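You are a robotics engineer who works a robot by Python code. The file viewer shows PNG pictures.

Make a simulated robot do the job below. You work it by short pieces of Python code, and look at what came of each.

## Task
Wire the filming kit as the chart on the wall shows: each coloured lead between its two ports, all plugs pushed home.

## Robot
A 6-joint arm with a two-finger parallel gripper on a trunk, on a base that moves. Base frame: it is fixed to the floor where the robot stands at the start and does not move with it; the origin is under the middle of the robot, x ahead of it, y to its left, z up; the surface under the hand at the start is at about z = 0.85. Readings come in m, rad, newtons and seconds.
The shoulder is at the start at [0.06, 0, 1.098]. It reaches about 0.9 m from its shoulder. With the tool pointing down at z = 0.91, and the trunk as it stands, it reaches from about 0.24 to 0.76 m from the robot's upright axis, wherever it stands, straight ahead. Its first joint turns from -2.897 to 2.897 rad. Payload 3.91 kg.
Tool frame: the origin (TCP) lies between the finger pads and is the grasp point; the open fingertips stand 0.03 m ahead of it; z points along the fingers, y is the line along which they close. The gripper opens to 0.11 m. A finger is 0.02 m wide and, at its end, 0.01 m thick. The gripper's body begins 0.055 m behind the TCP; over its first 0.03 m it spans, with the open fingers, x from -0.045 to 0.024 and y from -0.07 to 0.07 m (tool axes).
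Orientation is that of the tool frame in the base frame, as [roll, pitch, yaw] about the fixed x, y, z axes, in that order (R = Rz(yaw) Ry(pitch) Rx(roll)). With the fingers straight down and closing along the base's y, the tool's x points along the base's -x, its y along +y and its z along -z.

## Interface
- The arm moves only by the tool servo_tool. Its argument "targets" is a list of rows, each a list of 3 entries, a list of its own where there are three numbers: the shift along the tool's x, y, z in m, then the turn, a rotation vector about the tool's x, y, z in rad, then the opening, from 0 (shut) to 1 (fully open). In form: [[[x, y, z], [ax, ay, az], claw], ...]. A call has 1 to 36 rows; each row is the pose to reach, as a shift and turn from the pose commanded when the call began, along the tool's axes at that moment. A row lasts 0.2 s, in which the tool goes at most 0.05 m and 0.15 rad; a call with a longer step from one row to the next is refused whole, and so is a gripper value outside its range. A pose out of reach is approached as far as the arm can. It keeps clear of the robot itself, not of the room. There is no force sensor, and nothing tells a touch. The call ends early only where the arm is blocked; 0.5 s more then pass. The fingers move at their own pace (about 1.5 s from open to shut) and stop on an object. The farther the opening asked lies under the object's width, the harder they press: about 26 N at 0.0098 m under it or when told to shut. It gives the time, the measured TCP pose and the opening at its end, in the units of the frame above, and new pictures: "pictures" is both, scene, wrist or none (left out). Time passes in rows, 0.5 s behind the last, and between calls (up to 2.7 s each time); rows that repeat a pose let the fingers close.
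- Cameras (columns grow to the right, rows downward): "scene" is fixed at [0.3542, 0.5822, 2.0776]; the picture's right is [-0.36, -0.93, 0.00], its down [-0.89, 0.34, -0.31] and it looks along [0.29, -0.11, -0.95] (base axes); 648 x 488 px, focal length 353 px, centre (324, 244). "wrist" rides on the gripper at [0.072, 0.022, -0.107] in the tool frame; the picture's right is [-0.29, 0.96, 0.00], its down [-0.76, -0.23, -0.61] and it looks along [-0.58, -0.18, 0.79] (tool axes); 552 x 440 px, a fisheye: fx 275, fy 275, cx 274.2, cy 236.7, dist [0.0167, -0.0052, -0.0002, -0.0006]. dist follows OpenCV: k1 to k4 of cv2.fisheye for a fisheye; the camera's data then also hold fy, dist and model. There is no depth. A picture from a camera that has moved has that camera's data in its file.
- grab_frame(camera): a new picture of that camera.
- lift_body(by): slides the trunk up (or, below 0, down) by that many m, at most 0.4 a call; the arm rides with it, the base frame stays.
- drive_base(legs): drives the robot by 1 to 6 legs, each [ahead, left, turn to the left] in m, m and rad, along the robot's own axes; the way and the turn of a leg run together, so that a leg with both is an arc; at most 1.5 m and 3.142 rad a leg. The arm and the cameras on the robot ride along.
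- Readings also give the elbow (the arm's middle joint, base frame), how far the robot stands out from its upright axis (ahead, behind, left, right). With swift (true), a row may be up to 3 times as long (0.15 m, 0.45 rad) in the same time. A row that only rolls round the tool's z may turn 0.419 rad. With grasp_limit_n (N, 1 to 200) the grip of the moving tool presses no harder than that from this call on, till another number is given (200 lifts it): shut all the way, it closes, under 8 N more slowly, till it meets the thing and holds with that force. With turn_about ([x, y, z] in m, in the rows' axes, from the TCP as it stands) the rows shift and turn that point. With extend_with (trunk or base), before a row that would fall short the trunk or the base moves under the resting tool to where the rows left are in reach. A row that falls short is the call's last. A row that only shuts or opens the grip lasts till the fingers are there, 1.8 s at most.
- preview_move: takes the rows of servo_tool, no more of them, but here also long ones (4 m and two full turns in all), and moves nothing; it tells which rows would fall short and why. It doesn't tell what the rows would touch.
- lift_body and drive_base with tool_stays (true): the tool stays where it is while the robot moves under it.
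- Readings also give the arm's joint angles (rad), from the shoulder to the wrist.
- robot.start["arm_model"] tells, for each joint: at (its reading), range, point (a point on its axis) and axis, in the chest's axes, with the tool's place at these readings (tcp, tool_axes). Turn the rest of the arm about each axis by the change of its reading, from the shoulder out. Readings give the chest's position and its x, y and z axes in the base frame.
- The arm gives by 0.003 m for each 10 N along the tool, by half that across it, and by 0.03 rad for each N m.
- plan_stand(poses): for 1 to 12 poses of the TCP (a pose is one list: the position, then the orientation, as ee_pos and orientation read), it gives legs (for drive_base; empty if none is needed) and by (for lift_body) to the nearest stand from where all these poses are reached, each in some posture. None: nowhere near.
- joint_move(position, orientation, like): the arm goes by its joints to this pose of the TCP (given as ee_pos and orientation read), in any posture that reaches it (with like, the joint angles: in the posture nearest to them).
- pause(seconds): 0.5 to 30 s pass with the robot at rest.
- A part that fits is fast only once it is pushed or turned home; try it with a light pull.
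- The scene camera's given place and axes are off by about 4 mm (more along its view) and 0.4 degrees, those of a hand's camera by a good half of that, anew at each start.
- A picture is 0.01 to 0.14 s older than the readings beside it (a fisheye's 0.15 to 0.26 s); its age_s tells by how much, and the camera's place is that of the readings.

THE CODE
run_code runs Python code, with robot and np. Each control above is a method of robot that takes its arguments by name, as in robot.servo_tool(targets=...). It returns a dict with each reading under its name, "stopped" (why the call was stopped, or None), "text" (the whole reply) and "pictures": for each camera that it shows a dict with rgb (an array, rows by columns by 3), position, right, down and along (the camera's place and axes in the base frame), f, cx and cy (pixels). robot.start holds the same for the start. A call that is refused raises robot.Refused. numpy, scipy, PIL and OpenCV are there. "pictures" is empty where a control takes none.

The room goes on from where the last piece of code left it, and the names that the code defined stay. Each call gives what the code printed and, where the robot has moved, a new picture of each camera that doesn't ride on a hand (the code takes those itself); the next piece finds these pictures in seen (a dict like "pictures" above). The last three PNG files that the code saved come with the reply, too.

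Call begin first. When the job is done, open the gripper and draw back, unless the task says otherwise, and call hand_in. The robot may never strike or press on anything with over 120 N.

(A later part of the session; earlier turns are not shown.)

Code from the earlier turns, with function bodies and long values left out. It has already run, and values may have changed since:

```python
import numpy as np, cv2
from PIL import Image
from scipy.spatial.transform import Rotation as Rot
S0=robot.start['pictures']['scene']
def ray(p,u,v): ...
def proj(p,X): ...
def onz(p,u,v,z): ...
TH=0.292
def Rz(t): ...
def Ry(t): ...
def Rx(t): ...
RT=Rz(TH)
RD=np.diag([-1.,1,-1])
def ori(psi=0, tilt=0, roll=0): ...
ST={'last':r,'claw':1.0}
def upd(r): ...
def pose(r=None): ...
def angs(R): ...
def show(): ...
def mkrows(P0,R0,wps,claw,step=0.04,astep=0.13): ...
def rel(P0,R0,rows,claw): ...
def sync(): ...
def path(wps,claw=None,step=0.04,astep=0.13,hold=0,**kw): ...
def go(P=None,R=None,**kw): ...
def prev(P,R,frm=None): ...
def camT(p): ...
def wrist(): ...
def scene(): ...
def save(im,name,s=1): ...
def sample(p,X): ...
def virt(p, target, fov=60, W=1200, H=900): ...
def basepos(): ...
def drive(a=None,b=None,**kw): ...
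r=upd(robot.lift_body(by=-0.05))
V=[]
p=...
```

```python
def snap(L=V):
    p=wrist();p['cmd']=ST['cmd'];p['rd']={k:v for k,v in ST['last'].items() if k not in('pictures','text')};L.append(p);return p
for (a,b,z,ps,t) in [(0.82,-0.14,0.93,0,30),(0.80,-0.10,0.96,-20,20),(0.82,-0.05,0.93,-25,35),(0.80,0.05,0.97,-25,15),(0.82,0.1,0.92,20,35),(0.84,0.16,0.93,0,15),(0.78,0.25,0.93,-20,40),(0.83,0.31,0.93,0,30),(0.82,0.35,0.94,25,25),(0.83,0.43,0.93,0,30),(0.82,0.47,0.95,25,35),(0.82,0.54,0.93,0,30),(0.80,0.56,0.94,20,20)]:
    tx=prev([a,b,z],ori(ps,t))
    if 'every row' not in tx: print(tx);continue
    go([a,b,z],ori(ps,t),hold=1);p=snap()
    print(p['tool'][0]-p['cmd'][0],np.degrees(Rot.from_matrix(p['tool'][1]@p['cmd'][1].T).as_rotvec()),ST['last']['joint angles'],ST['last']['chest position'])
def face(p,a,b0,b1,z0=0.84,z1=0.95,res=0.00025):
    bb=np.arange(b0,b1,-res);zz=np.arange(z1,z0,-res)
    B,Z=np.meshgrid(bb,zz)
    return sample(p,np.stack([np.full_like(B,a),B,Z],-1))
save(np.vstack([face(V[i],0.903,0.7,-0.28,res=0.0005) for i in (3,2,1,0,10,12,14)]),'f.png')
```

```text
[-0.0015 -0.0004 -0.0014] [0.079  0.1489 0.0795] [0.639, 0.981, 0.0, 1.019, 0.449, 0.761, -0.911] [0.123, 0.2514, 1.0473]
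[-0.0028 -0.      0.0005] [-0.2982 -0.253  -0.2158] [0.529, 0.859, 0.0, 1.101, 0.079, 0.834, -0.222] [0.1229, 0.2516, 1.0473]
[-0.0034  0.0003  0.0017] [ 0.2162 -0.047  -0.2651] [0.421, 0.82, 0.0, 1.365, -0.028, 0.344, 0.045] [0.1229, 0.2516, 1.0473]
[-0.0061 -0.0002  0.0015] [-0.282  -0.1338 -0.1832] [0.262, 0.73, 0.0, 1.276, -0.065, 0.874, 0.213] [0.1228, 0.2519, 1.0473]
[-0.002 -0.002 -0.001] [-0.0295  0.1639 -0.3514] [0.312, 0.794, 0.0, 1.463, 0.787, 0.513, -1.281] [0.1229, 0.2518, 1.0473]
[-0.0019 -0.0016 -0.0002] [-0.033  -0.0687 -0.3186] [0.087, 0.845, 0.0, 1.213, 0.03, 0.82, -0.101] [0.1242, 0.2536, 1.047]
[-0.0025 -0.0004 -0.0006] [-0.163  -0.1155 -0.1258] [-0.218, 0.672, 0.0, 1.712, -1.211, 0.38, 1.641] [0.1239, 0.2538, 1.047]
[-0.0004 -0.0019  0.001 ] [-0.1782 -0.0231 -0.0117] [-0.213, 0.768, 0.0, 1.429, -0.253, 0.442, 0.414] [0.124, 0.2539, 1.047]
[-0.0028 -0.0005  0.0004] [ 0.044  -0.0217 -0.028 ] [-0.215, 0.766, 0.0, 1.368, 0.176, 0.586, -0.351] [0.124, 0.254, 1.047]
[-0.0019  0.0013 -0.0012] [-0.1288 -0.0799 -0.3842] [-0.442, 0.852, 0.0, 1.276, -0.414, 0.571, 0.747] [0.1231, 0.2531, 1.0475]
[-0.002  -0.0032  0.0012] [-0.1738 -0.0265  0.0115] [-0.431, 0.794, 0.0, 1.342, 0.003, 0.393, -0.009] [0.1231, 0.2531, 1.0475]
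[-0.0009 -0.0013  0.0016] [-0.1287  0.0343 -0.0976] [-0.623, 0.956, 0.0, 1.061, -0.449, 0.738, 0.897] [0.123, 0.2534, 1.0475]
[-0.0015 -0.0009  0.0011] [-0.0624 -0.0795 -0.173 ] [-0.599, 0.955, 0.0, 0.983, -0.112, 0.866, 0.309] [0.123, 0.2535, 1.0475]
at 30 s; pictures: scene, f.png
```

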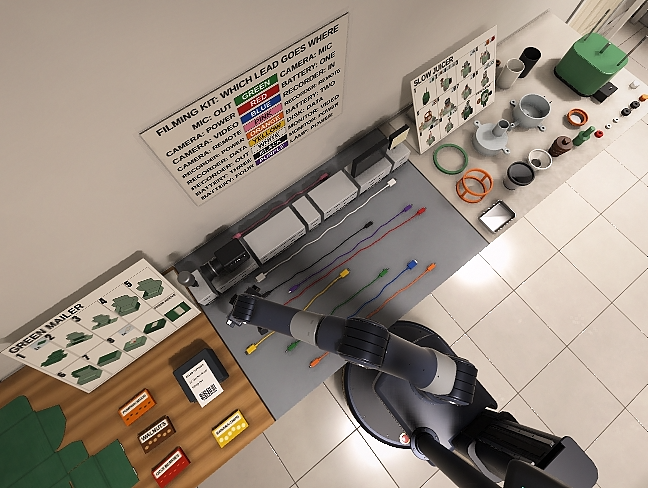

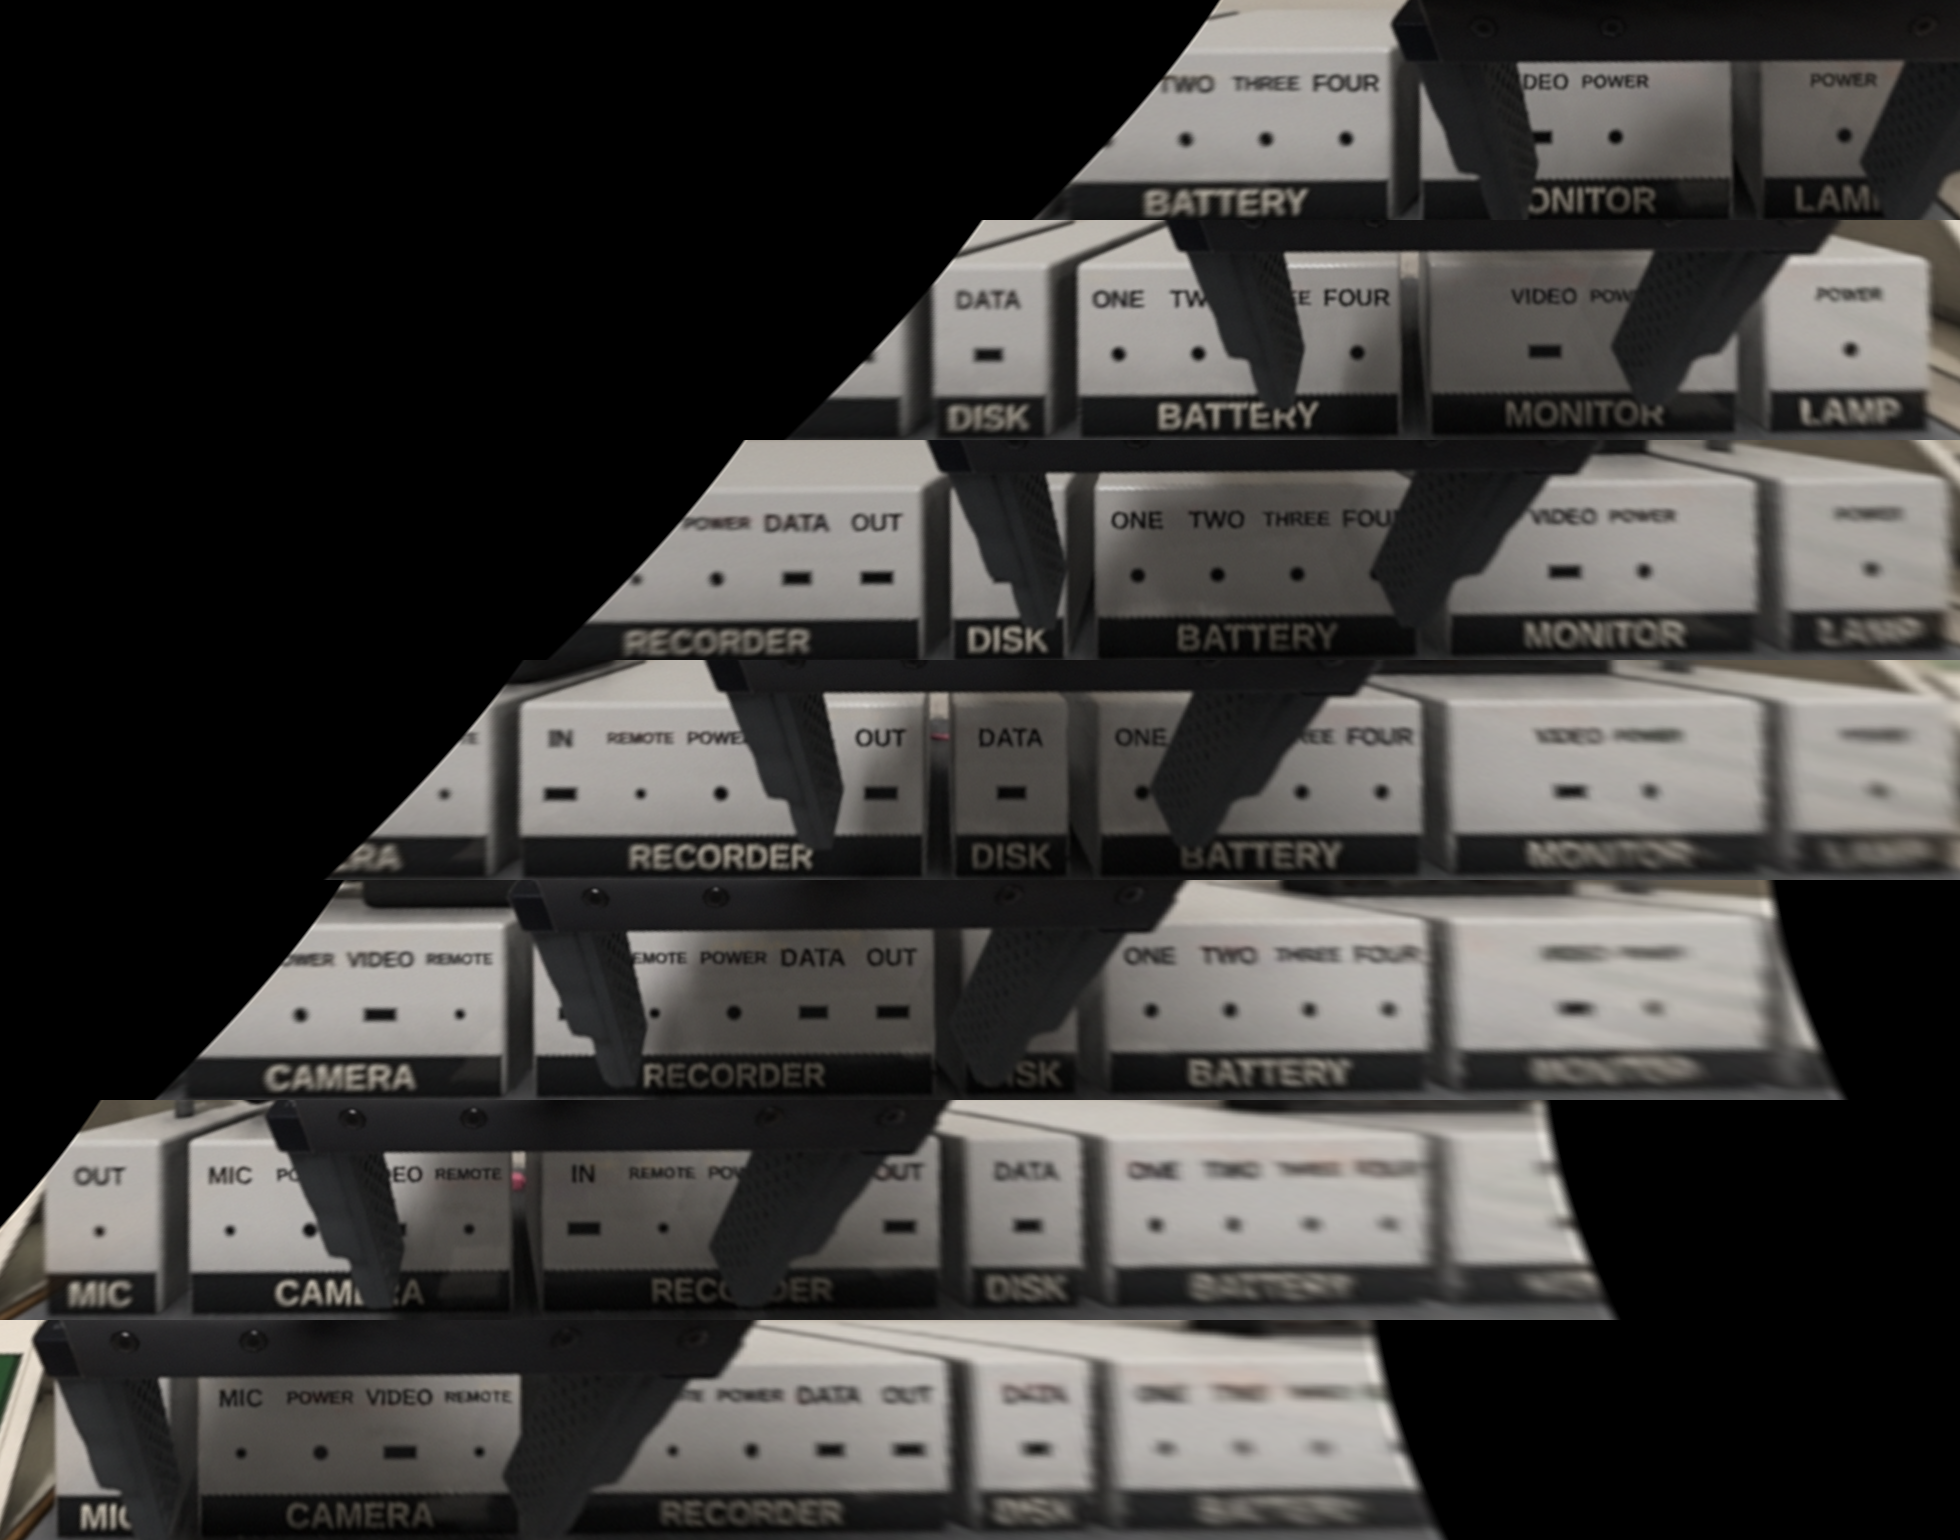

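```python
from scipy import ndimage as ndi
from scipy.optimize import least_squares
names=['MIC.OUT','CAM.MIC','CAM.POWER','CAM.VIDEO','CAM.REMOTE','REC.IN','REC.REMOTE','REC.POWER','REC.DATA','REC.OUT','DISK.DATA','BAT.ONE','BAT.TWO','BAT.THREE','BAT.FOUR','MON.VIDEO','MON.POWER','LAMP.POWER']
init={'MIC.OUT':(12,99,1231-1100),'CAM.MIC':(14,241,1453-1320),'CAM.POWER':(14,320,1453-1320),'CAM.VIDEO':(14,400,1452-1320),'CAM.REMOTE':(14,479,1452-1320),'REC.IN':(12,583,128),'REC.REMOTE':(10,655,133),'REC.POWER':(10,734,133),'REC.DATA':(10,813,132),'REC.OUT':(0,881,133),'DISK.DATA':(0,1011,133),'BAT.ONE':(1,1137,135),'BAT.TWO':(1,1217,135),'BAT.THREE':(1,1297,134),'BAT.FOUR':(2,1357,133),'MON.VIDEO':(2,1545,131),'MON.POWER':(3,1615,137),'LAMP.POWER':(3,1844,135)}
PT={}
for k,(i,u,v) in init.items():
    X=np.array([0.903,0.7-u*0.0005,0.95-v*0.0005]);C=V[i]['position']
    PT[k]=C+(X-C)*(0.889-C[0])/(0.903-C[0])
def detect(p,X,wb=0.016,wz=0.010,res=0.0002,tol=0.006):
    bb=np.arange(wb,-wb-1e-9,-res);zz=np.arange(wz,-wz-1e-9,-res)
    B,Z=np.meshgrid(bb,zz)
    G=np.stack([np.full_like(B,X[0]),B+X[1],Z+X[2]],-1)
    uv=proj(p,G)
    if uv[...,0].min()<3 or uv[...,0].max()>548 or uv[...,1].min()<3 or uv[...,1].max()>436: return None
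    if np.hypot(uv[...,0]-274,uv[...,1]-237).max()>300: return None
    g=sample(p,G).astype(float).mean(-1)
    bg=np.percentile(g,75)
    if bg<60: return None
    lo=ndi.gaussian_filter(g,1).min()
    m=g<(bg+lo)/2
    L,n=ndi.label(m);best=None
    for j in range(1,n+1):
        mm=L==j
        if mm[0].any() or mm[-1].any() or mm[:,0].any() or mm[:,-1].any(): continue
        ar=mm.sum()*res*res*1e6
        if ar<6 or ar>130: continue
        d=np.hypot(B[mm].mean(),Z[mm].mean())
        if d<tol and (best is None or d<best[0]): best=(d,mm,ar)
    if best is None: return None
    mm=best[1];big=ndi.binary_dilation(mm,iterations=8);ring=ndi.binary_dilation(mm,iterations=13)&~big
    if g[ring].min()<0.7*np.median(g[ring]): return None
    A=np.stack([np.ones(ring.sum()),B[ring],Z[ring]],1);c=np.linalg.lstsq(A,g[ring],rcond=None)[0]
    bgm=c[0]+c[1]*B+c[2]*Z
    dk=np.clip(1-g/bgm,0,1);mx=np.percentile(dk[mm],90)
    w=np.clip((dk/mx-0.25)/0.5,0,1)*big
    Y=np.array([X[0],X[1]+(w*B).sum()/w.sum(),X[2]+(w*Z).sum()/w.sum()])
    return dict(uv=proj(p,Y),Y=Y,area=w.sum()*res*res*1e6,w=w.sum(1).max()*res*1e3,h=w.sum(0).max()*res*1e3)
obs=[]
for i,p in enumerate(V):
    for j,k in enumerate(names):
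        d=PT[k]-p['position']
        if abs(d[1])>1.1*d[0]: continue
        o=detect(p,PT[k])
        if o: obs.append((i,j,o))
print(len(obs),np.bincount([o[1] for o in obs]),np.bincount([o[0] for o in obs]))
# camera mount as given
def mount(p):
    P,R=p['tool'];M=np.array([p['right'],p['down'],p['along']]).T
    return R.T@(p['position']-P),R.T@M
for p in V[:5]: print(mount(p)[0],Rot.from_matrix(mount(p)[1]).as_rotvec())
```

```text
73 [1 4 3 2 4 5 6 6 3 3 5 5 6 6 5 5 2 2] [5 4 4 4 6 4 5 4 5 5 4 4 5 8 4 2]
[ 0.0725  0.0219 -0.1077] [-0.4509 -0.6061  1.7917]
[ 0.0724  0.0209 -0.1057] [-0.4512 -0.6087  1.7871]
[ 0.0724  0.0223 -0.1058] [-0.4533 -0.6074  1.7885]
[ 0.0734  0.0211 -0.1074] [-0.4494 -0.6065  1.7891]
[ 0.072   0.0212 -0.1063] [-0.4473 -0.6026  1.7899]
at 30 s; pictures: none, as the robot has not moved
```

```python
def camM(p): return np.array([p['right'],p['down'],p['along']]).T
def withpose(p,C,M):
    q=dict(p);q['position']=C;q['right'],q['down'],q['along']=M.T;return q
mt=np.mean([mount(p)[0] for p in V],0);mR=Rot.from_matrix([mount(p)[1] for p in V]).mean().as_matrix()
print(mt)
def srcpose(p,src):
    if src=='cam':
        U,_,Vt=np.linalg.svd(camM(p));return p['position'],U@Vt
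    P,R=p[src];return P+R@mt,R@mR
def BA(src,sp,sr,V=V,obs=obs):
    n=len(V);base=[srcpose(p,src) if (src!='cmd' or 'cmd' in p) else srcpose(p,'cam') for p in V]
    def unpack(x):
        he=x[:6];pl=x[6:9];bs=x[9:27];dv=x[27:].reshape(n,6)
        pts=np.stack([pl[0]+pl[1]*(bs-0.2),bs,np.full(18,pl[2])],1)
        cams=[]
        for (C,M),d,p in zip(base,dv,V):
            Pt=C-M@mR.T@mt
            dR=Rot.from_rotvec(d[3:]).as_matrix()
            C2=Pt+dR@(C-Pt)+d[:3];M2=dR@M
            cams.append(withpose(p,C2+M2@he[:3],M2@Rot.from_rotvec(he[3:]).as_matrix()))
        return he,pts,dv,cams
    def res(x):
        he,pts,dv,cams=unpack(x)
        e=np.concatenate([proj(cams[i],pts[j])-o['uv'] for i,j,o in obs])/0.15
        return np.concatenate([e,he[:3]/0.0025,he[3:]/0.005,(dv[:,:3]/sp).ravel(),(dv[:,3:]/sr).ravel()])
    x0=np.concatenate([np.zeros(6),[0.889,0,0.889],[PT[k][1] for k in names],np.zeros(6*n)])
    s=least_squares(res,x0,x_scale=1e-3,loss='soft_l1',f_scale=2)
    he,pts,dv,cams=unpack(s.x)
    e=res(s.x)[:2*len(obs)]*0.15
    print(src,sp,sr,'px rms',e.std().round(3),'he',he,'plane',s.x[6:9],'dv rms',dv.std(0))
    return he,pts,dv,cams
for src in('cam','cmd','tool'):
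    BA(src,1e-5,1e-5); out=BA(src,0.0007,0.002)
    print(np.diff(out[1][:,1]))
```

```text
[ 0.0728  0.0216 -0.1066]
cam 1e-05 1e-05 px rms 1.406 he [-0.0037 -0.0025 -0.0027 -0.0153 -0.      0.0057] plane [0.8906 0.0035 0.8898] dv rms [0. 0. 0. 0. 0. 0.]
cam 0.0007 0.002 px rms 0.056 he [-0.0007  0.0007 -0.0037 -0.0068 -0.0003  0.0063] plane [0.8914 0.0005 0.8918] dv rms [0.0008 0.0016 0.0008 0.002  0.0004 0.0045]
[-0.0621 -0.038  -0.0381 -0.038  -0.0551 -0.0381 -0.0379 -0.038  -0.038  -0.0621 -0.0619 -0.038  -0.0378 -0.0379 -0.0899 -0.0383 -0.1097]
cmd 1e-05 1e-05 px rms 1.247 he [-0.0022  0.0009 -0.0051 -0.01   -0.0037  0.0049] plane [0.8924 0.0004 0.8928] dv rms [0. 0. 0. 0. 0. 0.]
cmd 0.0007 0.002 px rms 0.062 he [-0.0025  0.0016 -0.0058 -0.0102 -0.0012  0.0062] plane [ 0.8922 -0.0008  0.8936] dv rms [0.0009 0.0012 0.0007 0.0029 0.0004 0.0035]
[-0.0623 -0.038  -0.038  -0.038  -0.055  -0.038  -0.0379 -0.038  -0.038  -0.0622 -0.0619 -0.0379 -0.0377 -0.0378 -0.0898 -0.0384 -0.1102]
tool 1e-05 1e-05 px rms 1.342 he [-0.0044  0.003  -0.003  -0.0168  0.0052  0.0126] plane [0.8928 0.0056 0.8956] dv rms [0. 0. 0. 0. 0. 0.]
tool 0.0007 0.002 px rms 0.059 he [-0.0012  0.0029 -0.0045 -0.0092 -0.0011  0.008 ] plane [0.8917 0.003  0.8945] dv rms [0.0007 0.0015 0.0007 0.0012 0.0003 0.0045]
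[-0.0621 -0.0381 -0.0381 -0.038  -0.0552 -0.0381 -0.038  -0.038  -0.038  -0.0621 -0.0619 -0.0379 -0.0378 -0.0379 -0.0898 -0.0382 -0.1094]
at 30 s; pictures: none, as the robot has not moved
```

```python
he,pts,dv,cams=BA('cam',0.0008,0.003)
for j,k in enumerate(names):
    o=[x[2] for x in obs if x[1]==j]
    print(k,pts[j],np.median([[x['w'],x['h'],x['area']] for x in o],0).round(1))
go([0.78,0.45,1.08],ori(0,20))
W=[]
for (a,b,z,ps,t) in [(0.92,0.30,1.08,0,25),(0.93,0.22,1.06,45,20),(0.93,0.22,1.06,-45,20)]:
    tx=prev([a,b,z],ori(ps,t))
    if 'every row' not in tx: print(tx);continue
    go([a,b,z],ori(ps,t),hold=1);p=snap(W);show()
for i,p in enumerate(W): save(virt(p,[1.0,p['position'][1],0.88],110,1400,800)['rgb'],f'v{i}.png')
```

```text
cam 0.0008 0.003 px rms 0.045 he [-0.0005  0.0008 -0.0036 -0.0059 -0.0005  0.006 ] plane [0.8915 0.0004 0.8917] dv rms [0.0007 0.0015 0.0008 0.0021 0.0008 0.0051]
MIC.OUT [0.8917 0.6415 0.8917] [ 4.2  4.2 14.7]
CAM.MIC [0.8917 0.5794 0.8917] [ 4.4  4.2 15. ]
CAM.POWER [0.8917 0.5414 0.8917] [ 6.3  6.2 31. ]
CAM.VIDEO [0.8917 0.5033 0.8917] [15.   5.8 84.4]
CAM.REMOTE [0.8917 0.4653 0.8917] [ 4.3  4.3 15.2]
REC.IN [0.8916 0.4102 0.8917] [14.9  5.6 81.1]
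REC.REMOTE [0.8916 0.3722 0.8917] [ 4.3  4.1 14.2]
REC.POWER [0.8916 0.3342 0.8917] [ 6.3  6.2 30.5]
REC.DATA [0.8916 0.2962 0.8917] [13.   5.7 72.1]
REC.OUT [0.8916 0.2582 0.8917] [14.8  5.6 81.3]
DISK.DATA [0.8915 0.196  0.8917] [13.   5.5 68.5]
BAT.ONE [0.8915 0.1342 0.8917] [ 6.3  6.1 30.4]
BAT.TWO [0.8915 0.0962 0.8917] [ 6.3  6.1 30.7]
BAT.THREE [0.8915 0.0584 0.8917] [ 6.1  6.  29.4]
BAT.FOUR [0.8915 0.0205 0.8917] [ 6.2  6.1 29.7]
MON.VIDEO [ 0.8914 -0.0694  0.8917] [14.8  5.7 81.7]
MON.POWER [ 0.8914 -0.1077  0.8917] [ 6.3  6.2 31.1]
LAMP.POWER [ 0.8914 -0.2174  0.8917] [ 6.2  6.1 29.8]
P [0.918  0.2964 1.0774] psi,tilt,roll [ 0.05 24.98  0.03] open 0.11 q [-0.155, 0.845, 0.0, 0.777, -0.073, 1.087, 0.173] t 32.9 stopped None
P [0.9278 0.2167 1.0597] psi,tilt,roll [44.87 20.05 -0.09] open 0.11 q [0.059, 1.0, 0.0, 0.531, 0.264, 1.379, -0.864] t 34.8 stopped None
P [0.9282 0.2189 1.0611] psi,tilt,roll [-45.    20.    -0.14] open 0.11 q [-0.099, 1.011, 0.0, 0.506, -0.271, 1.405, 0.901] t 37.8 stopped None
at 38 s; pictures: scene, v0.png, v1.png, v2.png
```

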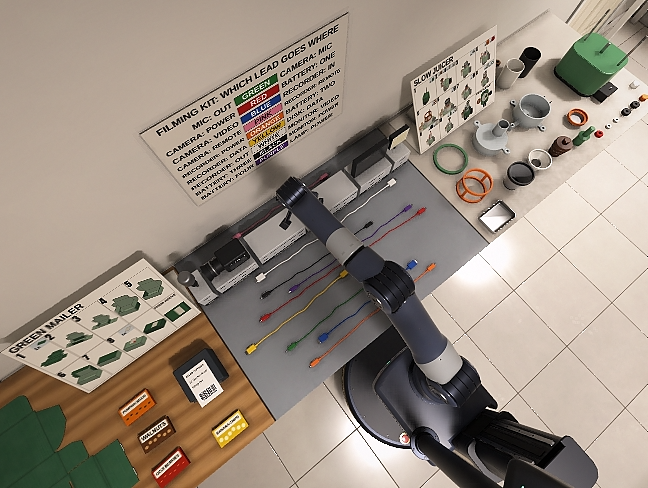

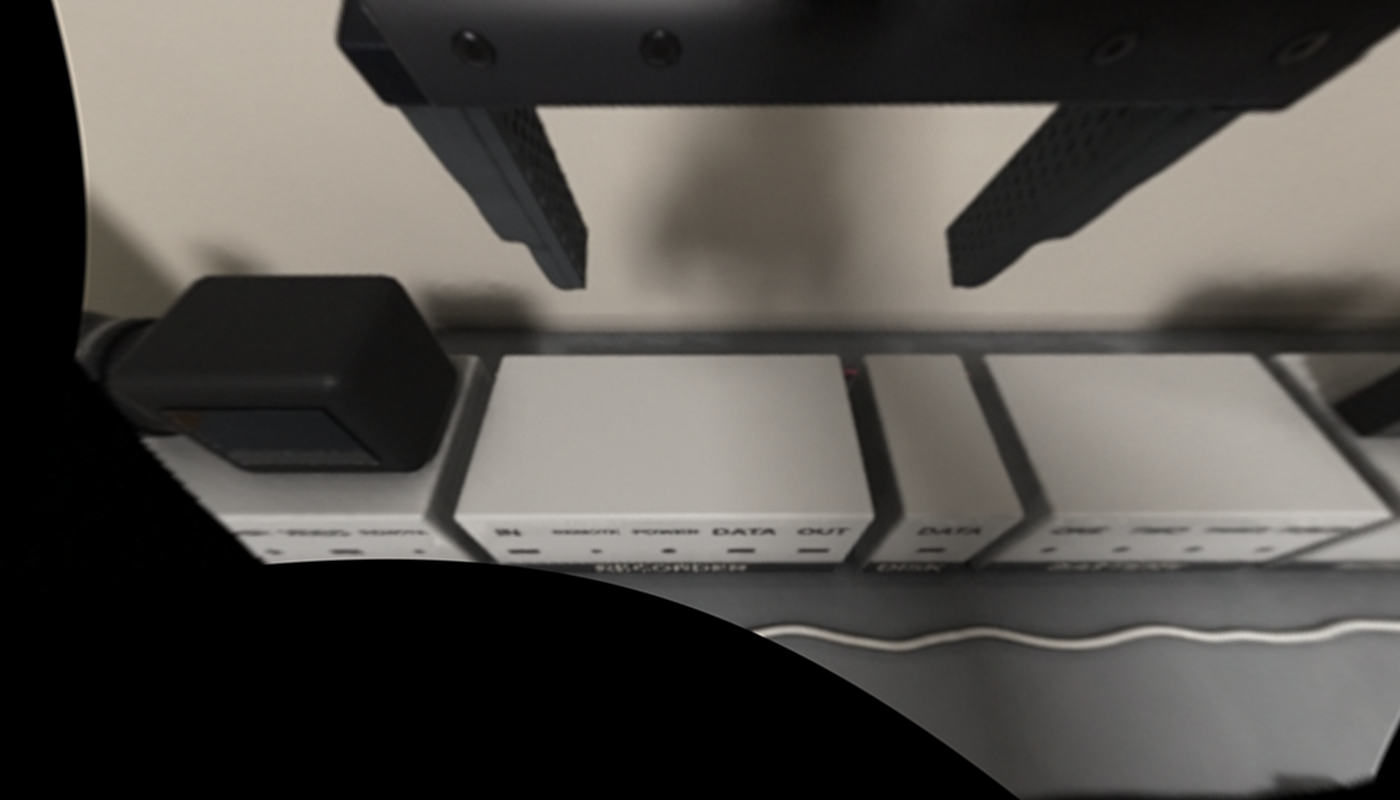

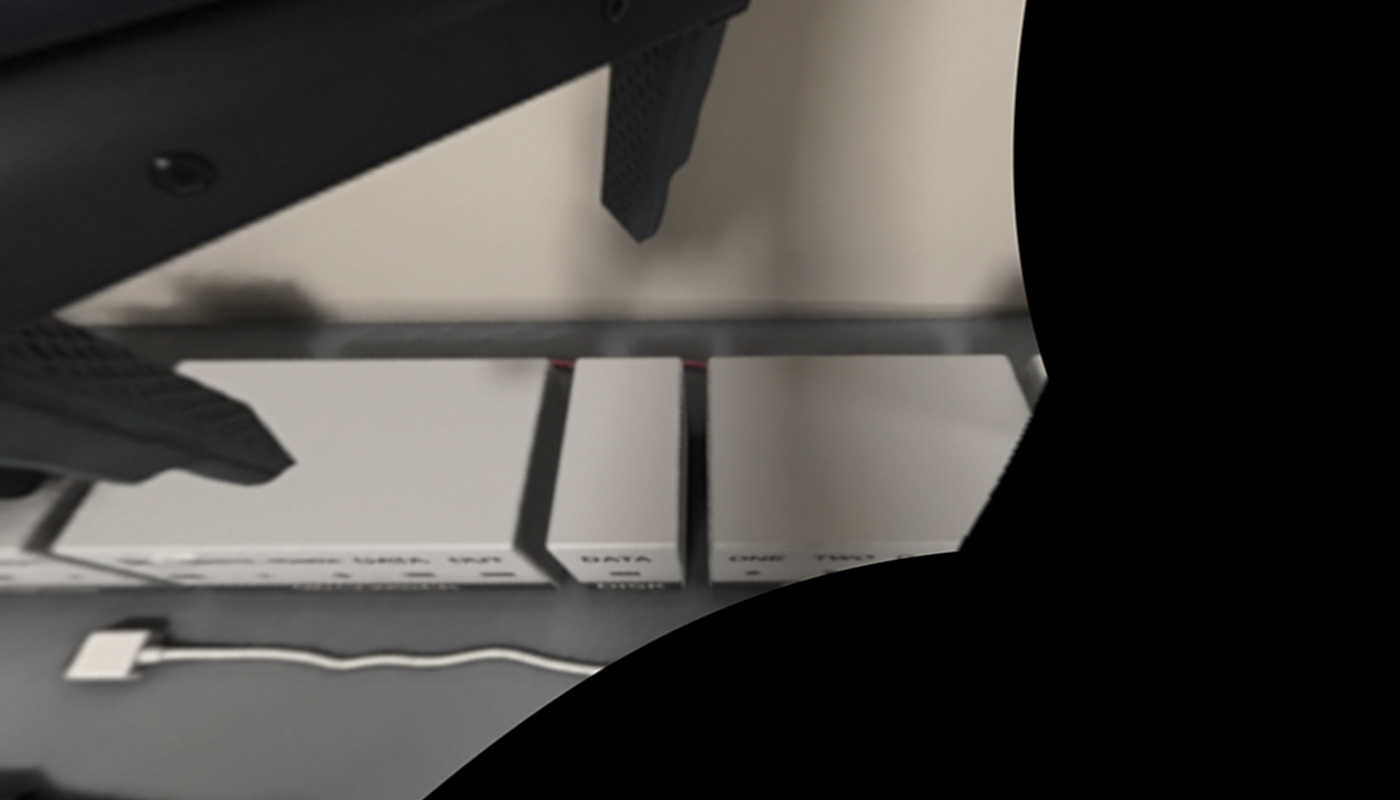

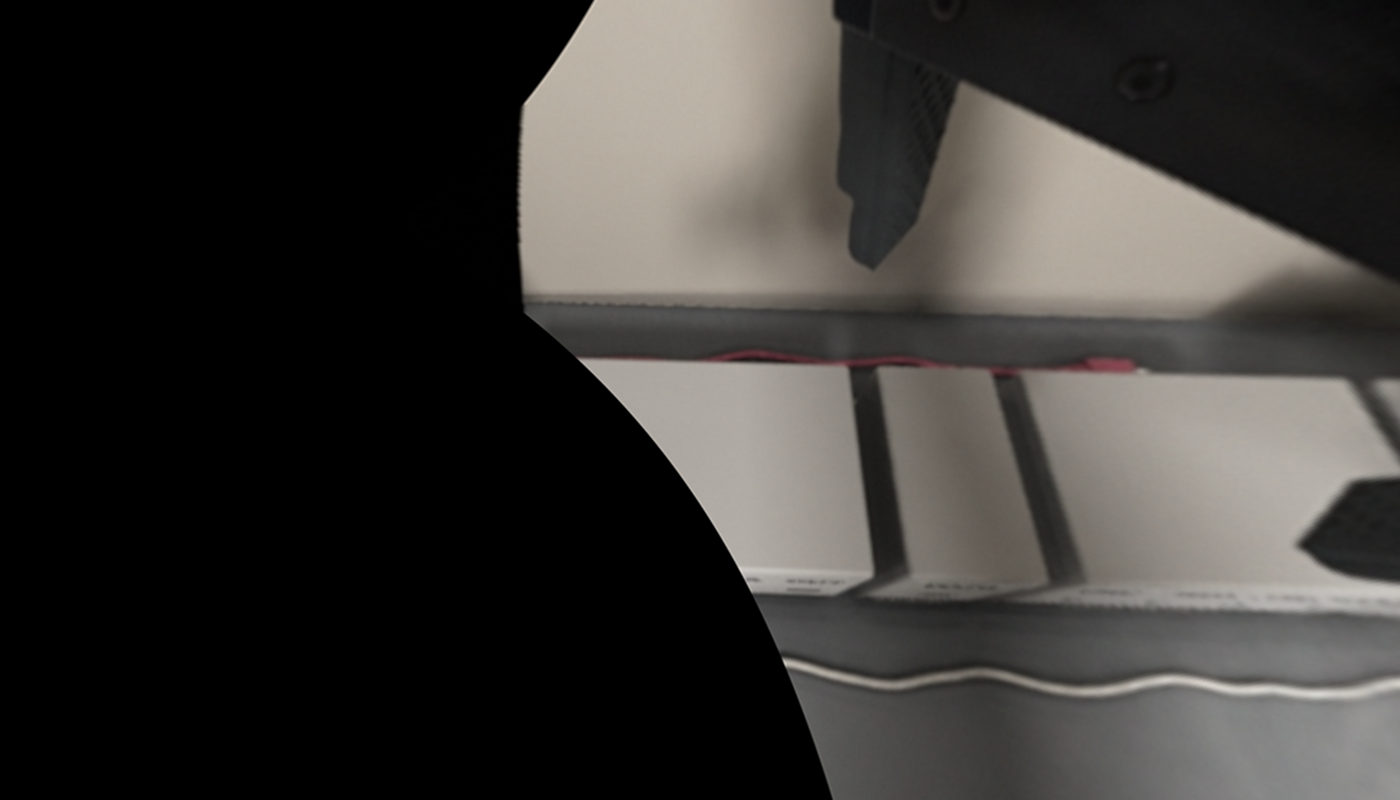

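```python
def corr(p,he_=None):
    h=he if he_ is None else he_
    U,_,Vt=np.linalg.svd(camM(p));M=U@Vt
    return withpose(p,p['position']+M@h[:3],M@Rot.from_rotvec(h[3:]).as_matrix())
def top(p,a0,a1,b0,b1,z=0.85,res=0.0005):
    aa=np.arange(a1,a0,-res);bb=np.arange(b1,b0,-res)
    B,A=np.meshgrid(bb,aa)
    return sample(p,np.stack([A,B,np.full_like(A,z)],-1))
def grid(im,a1,b1,res,st=0.02):
    im=np.ascontiguousarray(im.copy());H,Wd=im.shape[:2]
    for a in np.arange(np.floor(a1/st)*st,a1-H*res,-st):
        y=int(round((a1-a)/res));cv2.line(im,(0,y),(12,y),(0,255,255),1);cv2.putText(im,'%.2f'%a,(14,y+4),0,0.4,(0,255,255),1)
    for b in np.arange(np.floor(b1/st)*st,b1-Wd*res,-st):
        x=int(round((b1-b)/res));cv2.line(im,(x,0),(x,10),(0,255,255),1);cv2.putText(im,'%.2f'%b,(x-14,22),0,0.35,(0,255,255),1)
    return im
ims=[grid(top(corr(W[2]),0.85,1.15,-0.1,0.55,z),1.15,0.55,0.0005) for z in(0.85,0.928)]
save(np.vstack(ims),'t.png')
save(seen['scene']['rgb'][280:488,300:600],'s.png',5)
save(np.vstack([grid(face(corr(V[0]),0.8915,0.45,0.0,0.83,0.95),0.95,0.45,0.00025,0.01),grid(face(corr(V[12]),0.8915,0.65,0.2,0.83,0.95),0.95,0.65,0.00025,0.01)]),'f.png')
```

```text
at 38 s; pictures: t.png, s.png, f.png
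```

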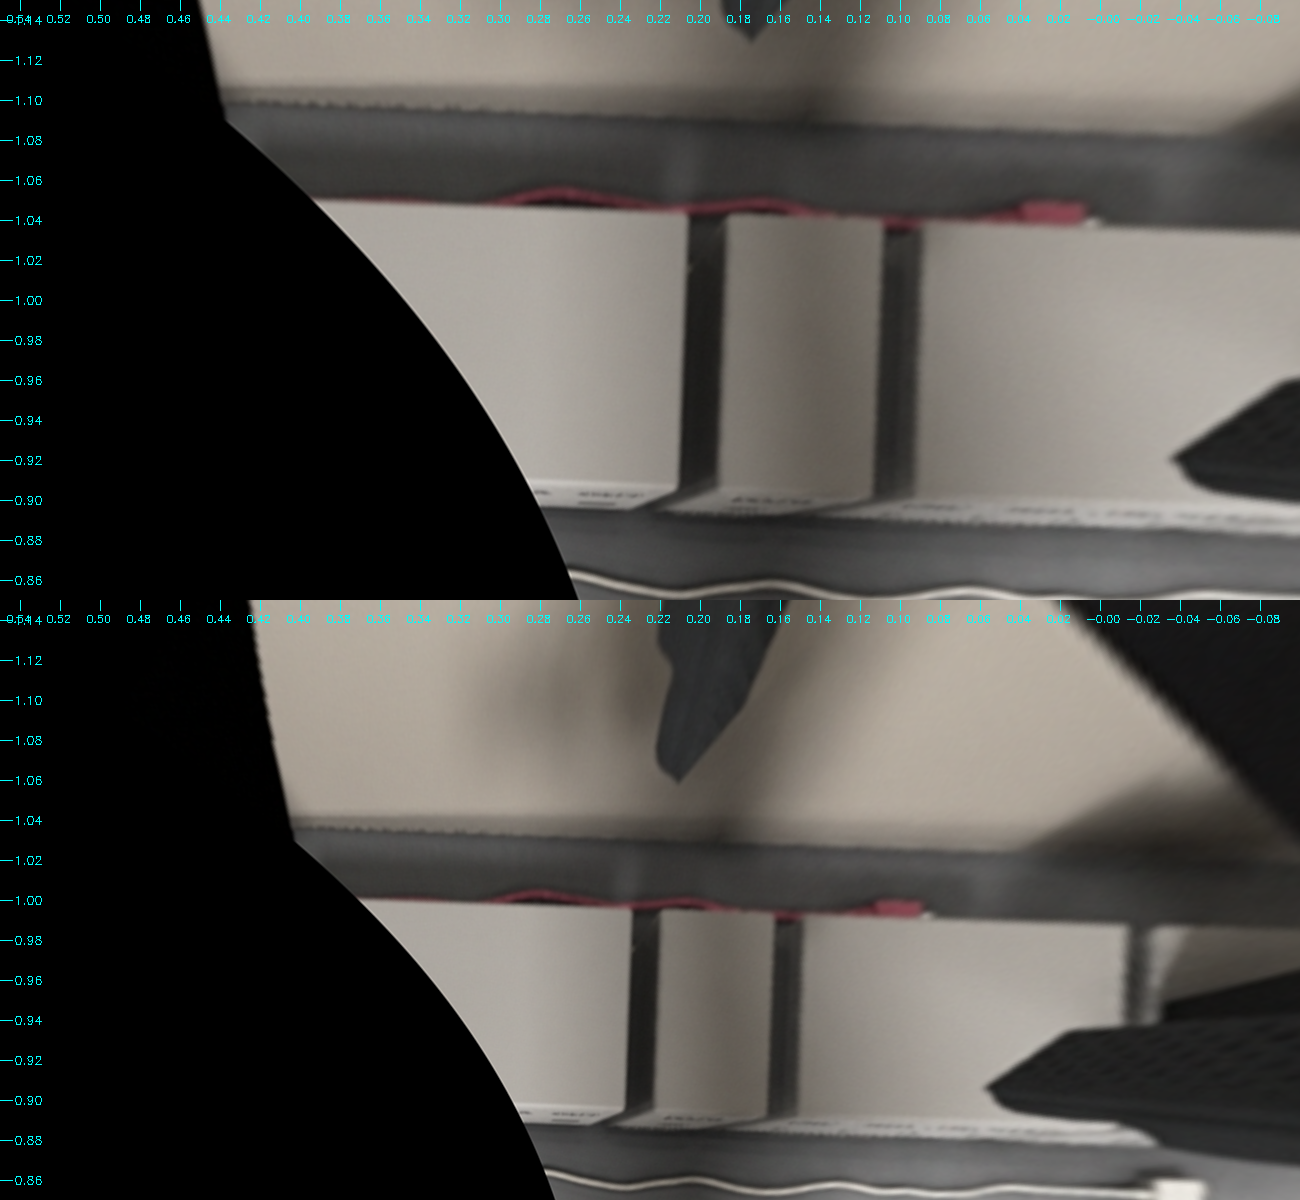

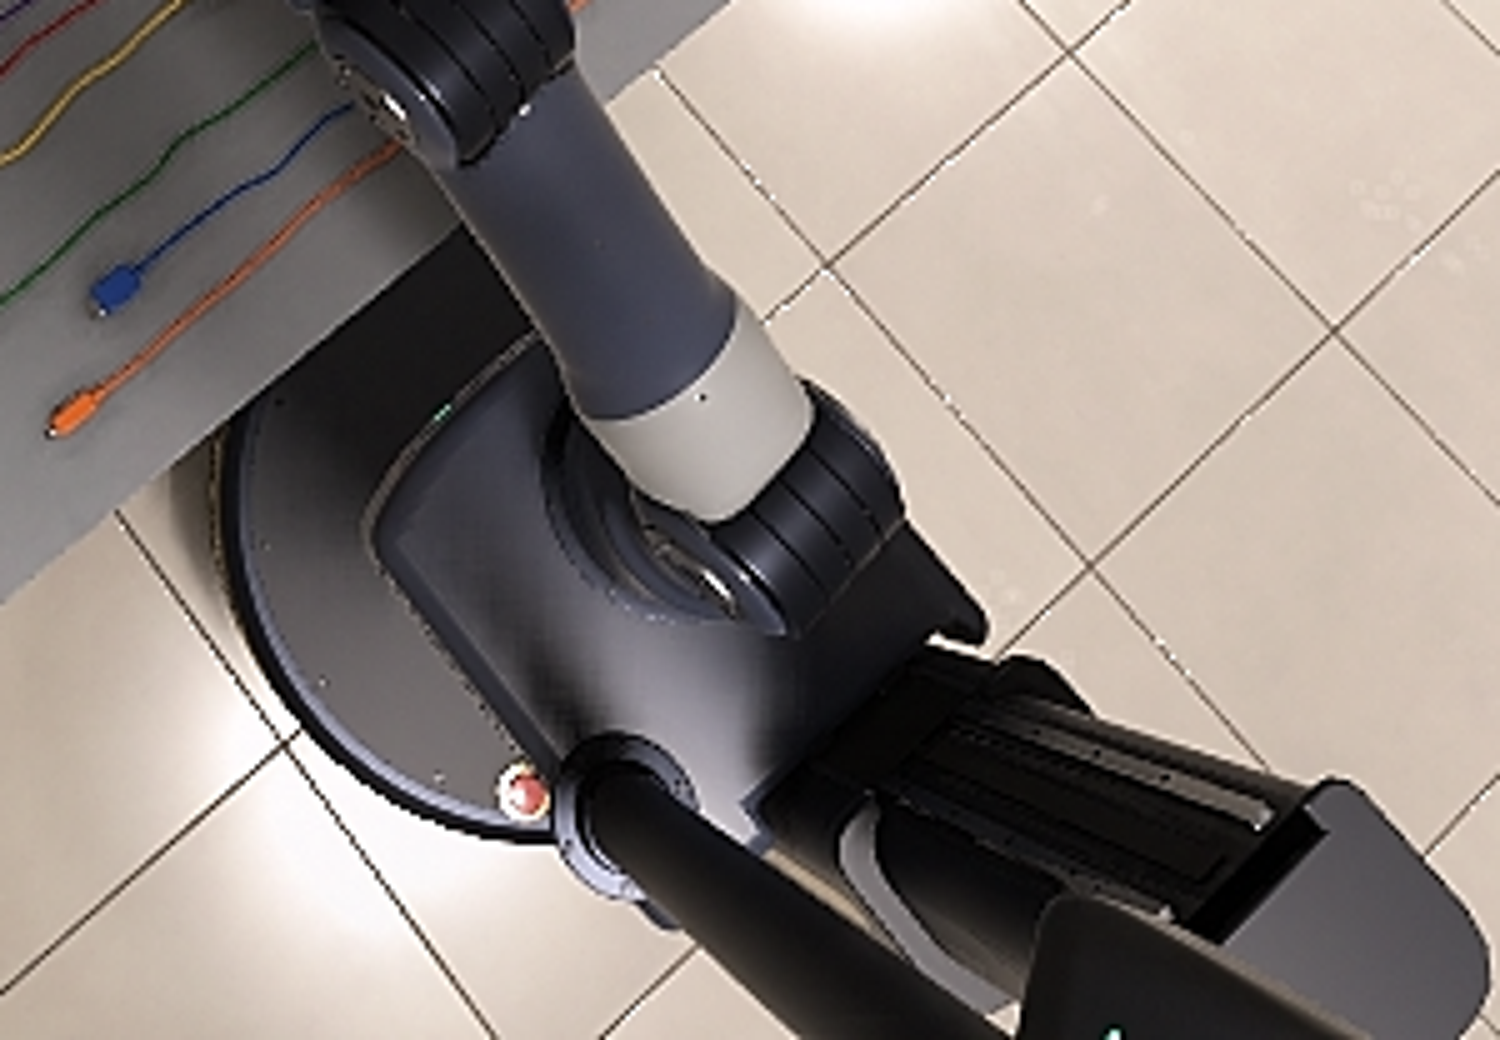

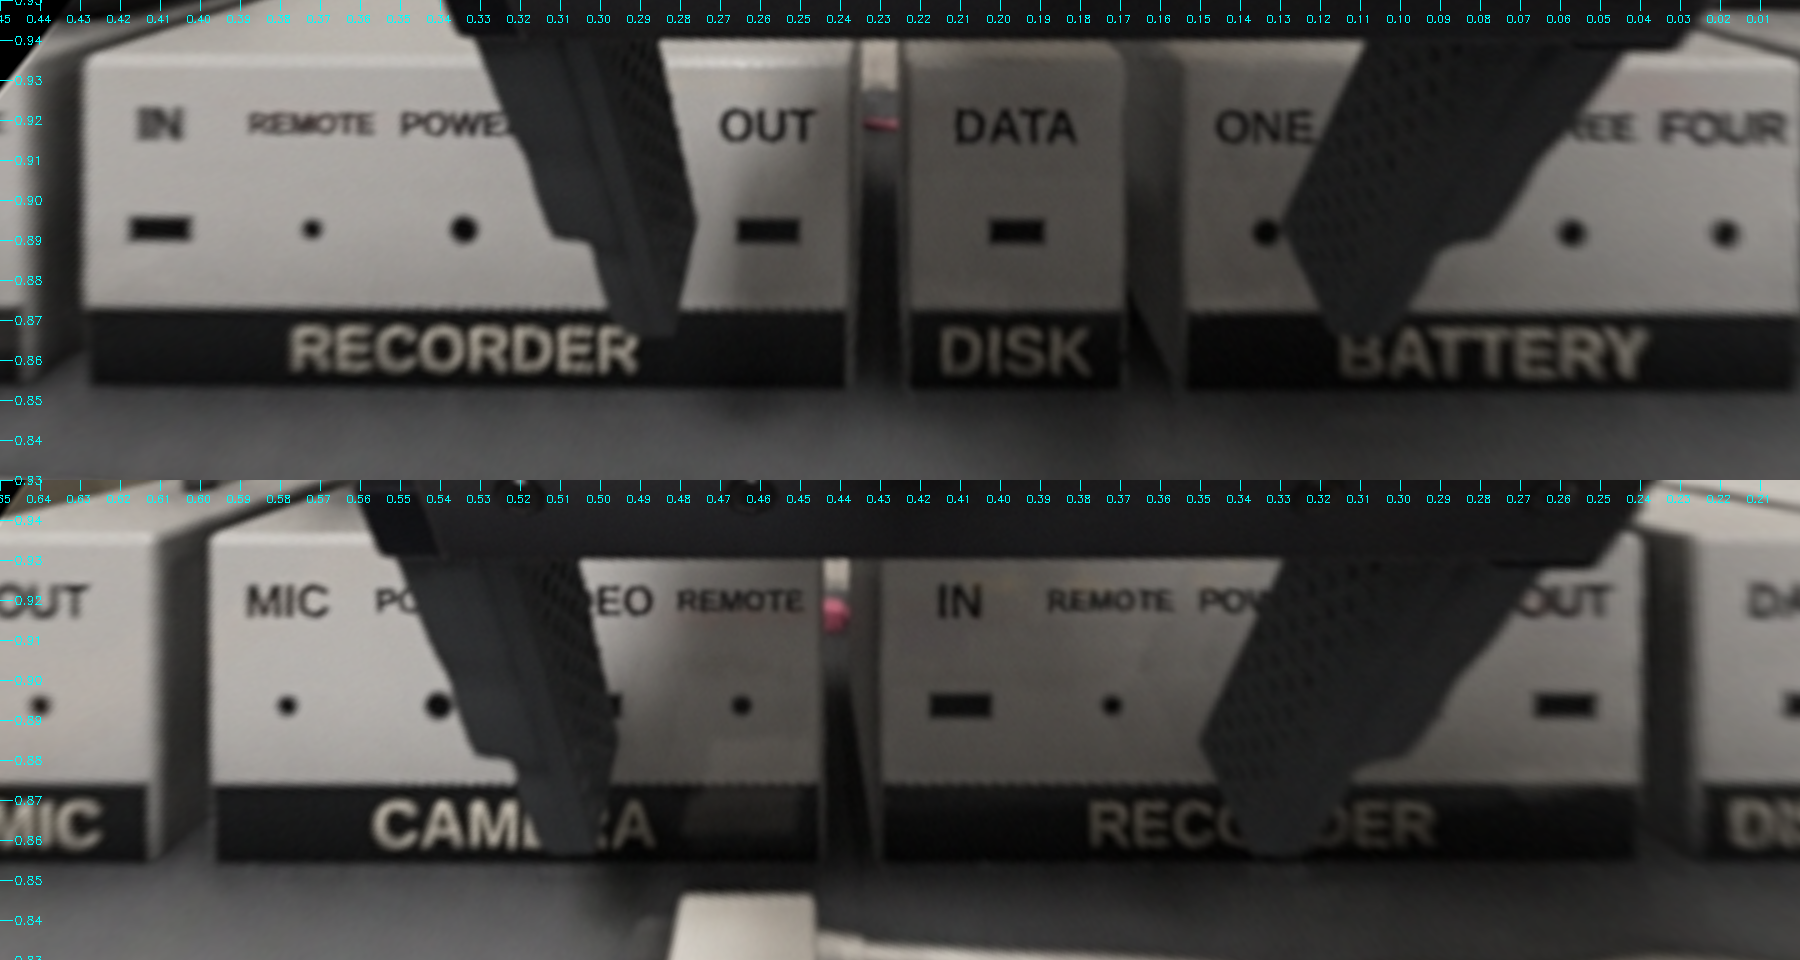

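```python
p=wrist()
print(p['age_s'],W[2]['age_s'],p['position']-W[2]['position'],np.degrees(Rot.from_matrix(camM(p)@camM(W[2]).T).as_rotvec()))
save(np.vstack([grid(top(corr(q),0.85,1.15,-0.1,0.55,0.852),1.15,0.55,0.0005) for q in(W[2],p)]),'t.png')
print(robot.pause(seconds=0.5)['text'])
print(ST['last']['text'])
```

```text
0.191 0.191 [0. 0. 0.] [-0. -0.  0.]
time_s: 38.3
ee_pos: [0.8257, 0.4765, 1.0611]
orientation: [-3.138, 0.349, 2.649]
opening: 0.11
joint angles: [-0.098, 1.011, 0.0, 0.508, -0.271, 1.403, 0.897]
elbow: [0.4502, 0.3793, 1.2648]
trunk travel left (down, up): [-0.488, 0.102]
robot x, y, heading: [0.1205, 0.2506, 0.292]
stands out: [0.797, 0.296, 0.296, 0.296]
chest position: [0.1248, 0.2526, 1.0476]
chest axes: [[0.9579, 0.287, -0.0013], [-0.287, 0.9579, -0.0006], [0.0011, 0.0009, 1.0]]
time_s: 37.8
ee_pos: [0.8259, 0.4768, 1.0611]
orientation: [-3.139, 0.349, 2.649]
opening: 0.11
joint angles: [-0.099, 1.011, 0.0, 0.506, -0.271, 1.405, 0.901]
elbow: [0.4502, 0.3793, 1.2648]
joints allow a turn about the tool's z of: [2.094, -3.84]
trunk travel left (down, up): [-0.488, 0.102]
robot x, y, heading: [0.1205, 0.2506, 0.292]
stands out: [0.797, 0.296, 0.296, 0.296]
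chest position: [0.1249, 0.2528, 1.0476]
chest axes: [[0.9579, 0.287, -0.0014], [-0.287, 0.9579, -0.0007], [0.0012, 0.001, 1.0]]
at 38 s; pictures: scene, t.png
```

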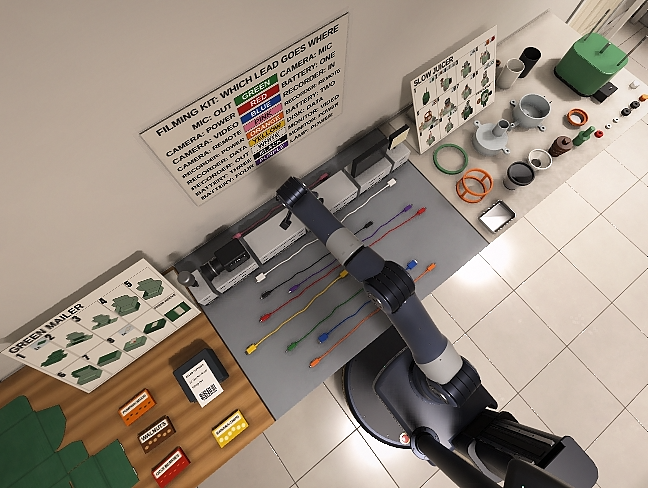

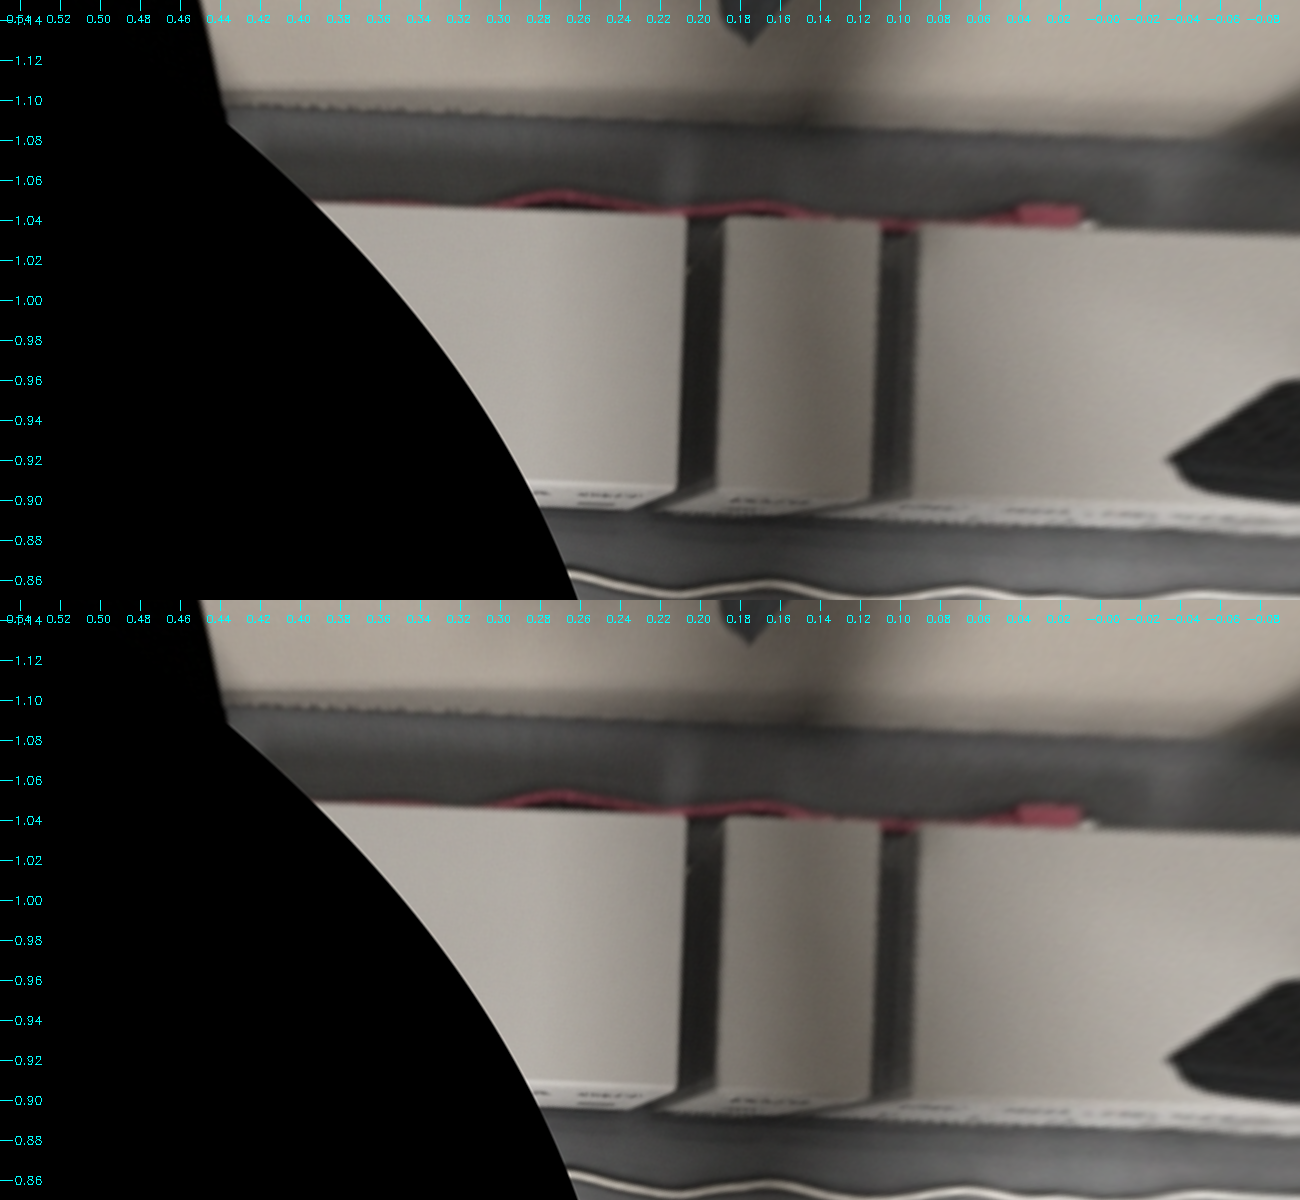

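```python
upd(robot.pause(seconds=1.0))
p=wrist()
print(p['age_s'],p['position']-W[2]['position'],np.degrees(Rot.from_matrix(camM(p)@camM(W[2]).T).as_rotvec()))
save(np.vstack([grid(top(corr(q),0.85,1.15,-0.1,0.55,0.852),1.15,0.55,0.0005) for q in(W[2],p)]),'t.png')
```

```text
0.193 [ 0.0004 -0.0013  0.0002] [0.1285 0.0544 0.1311]
at 39 s; pictures: scene, t.png
```

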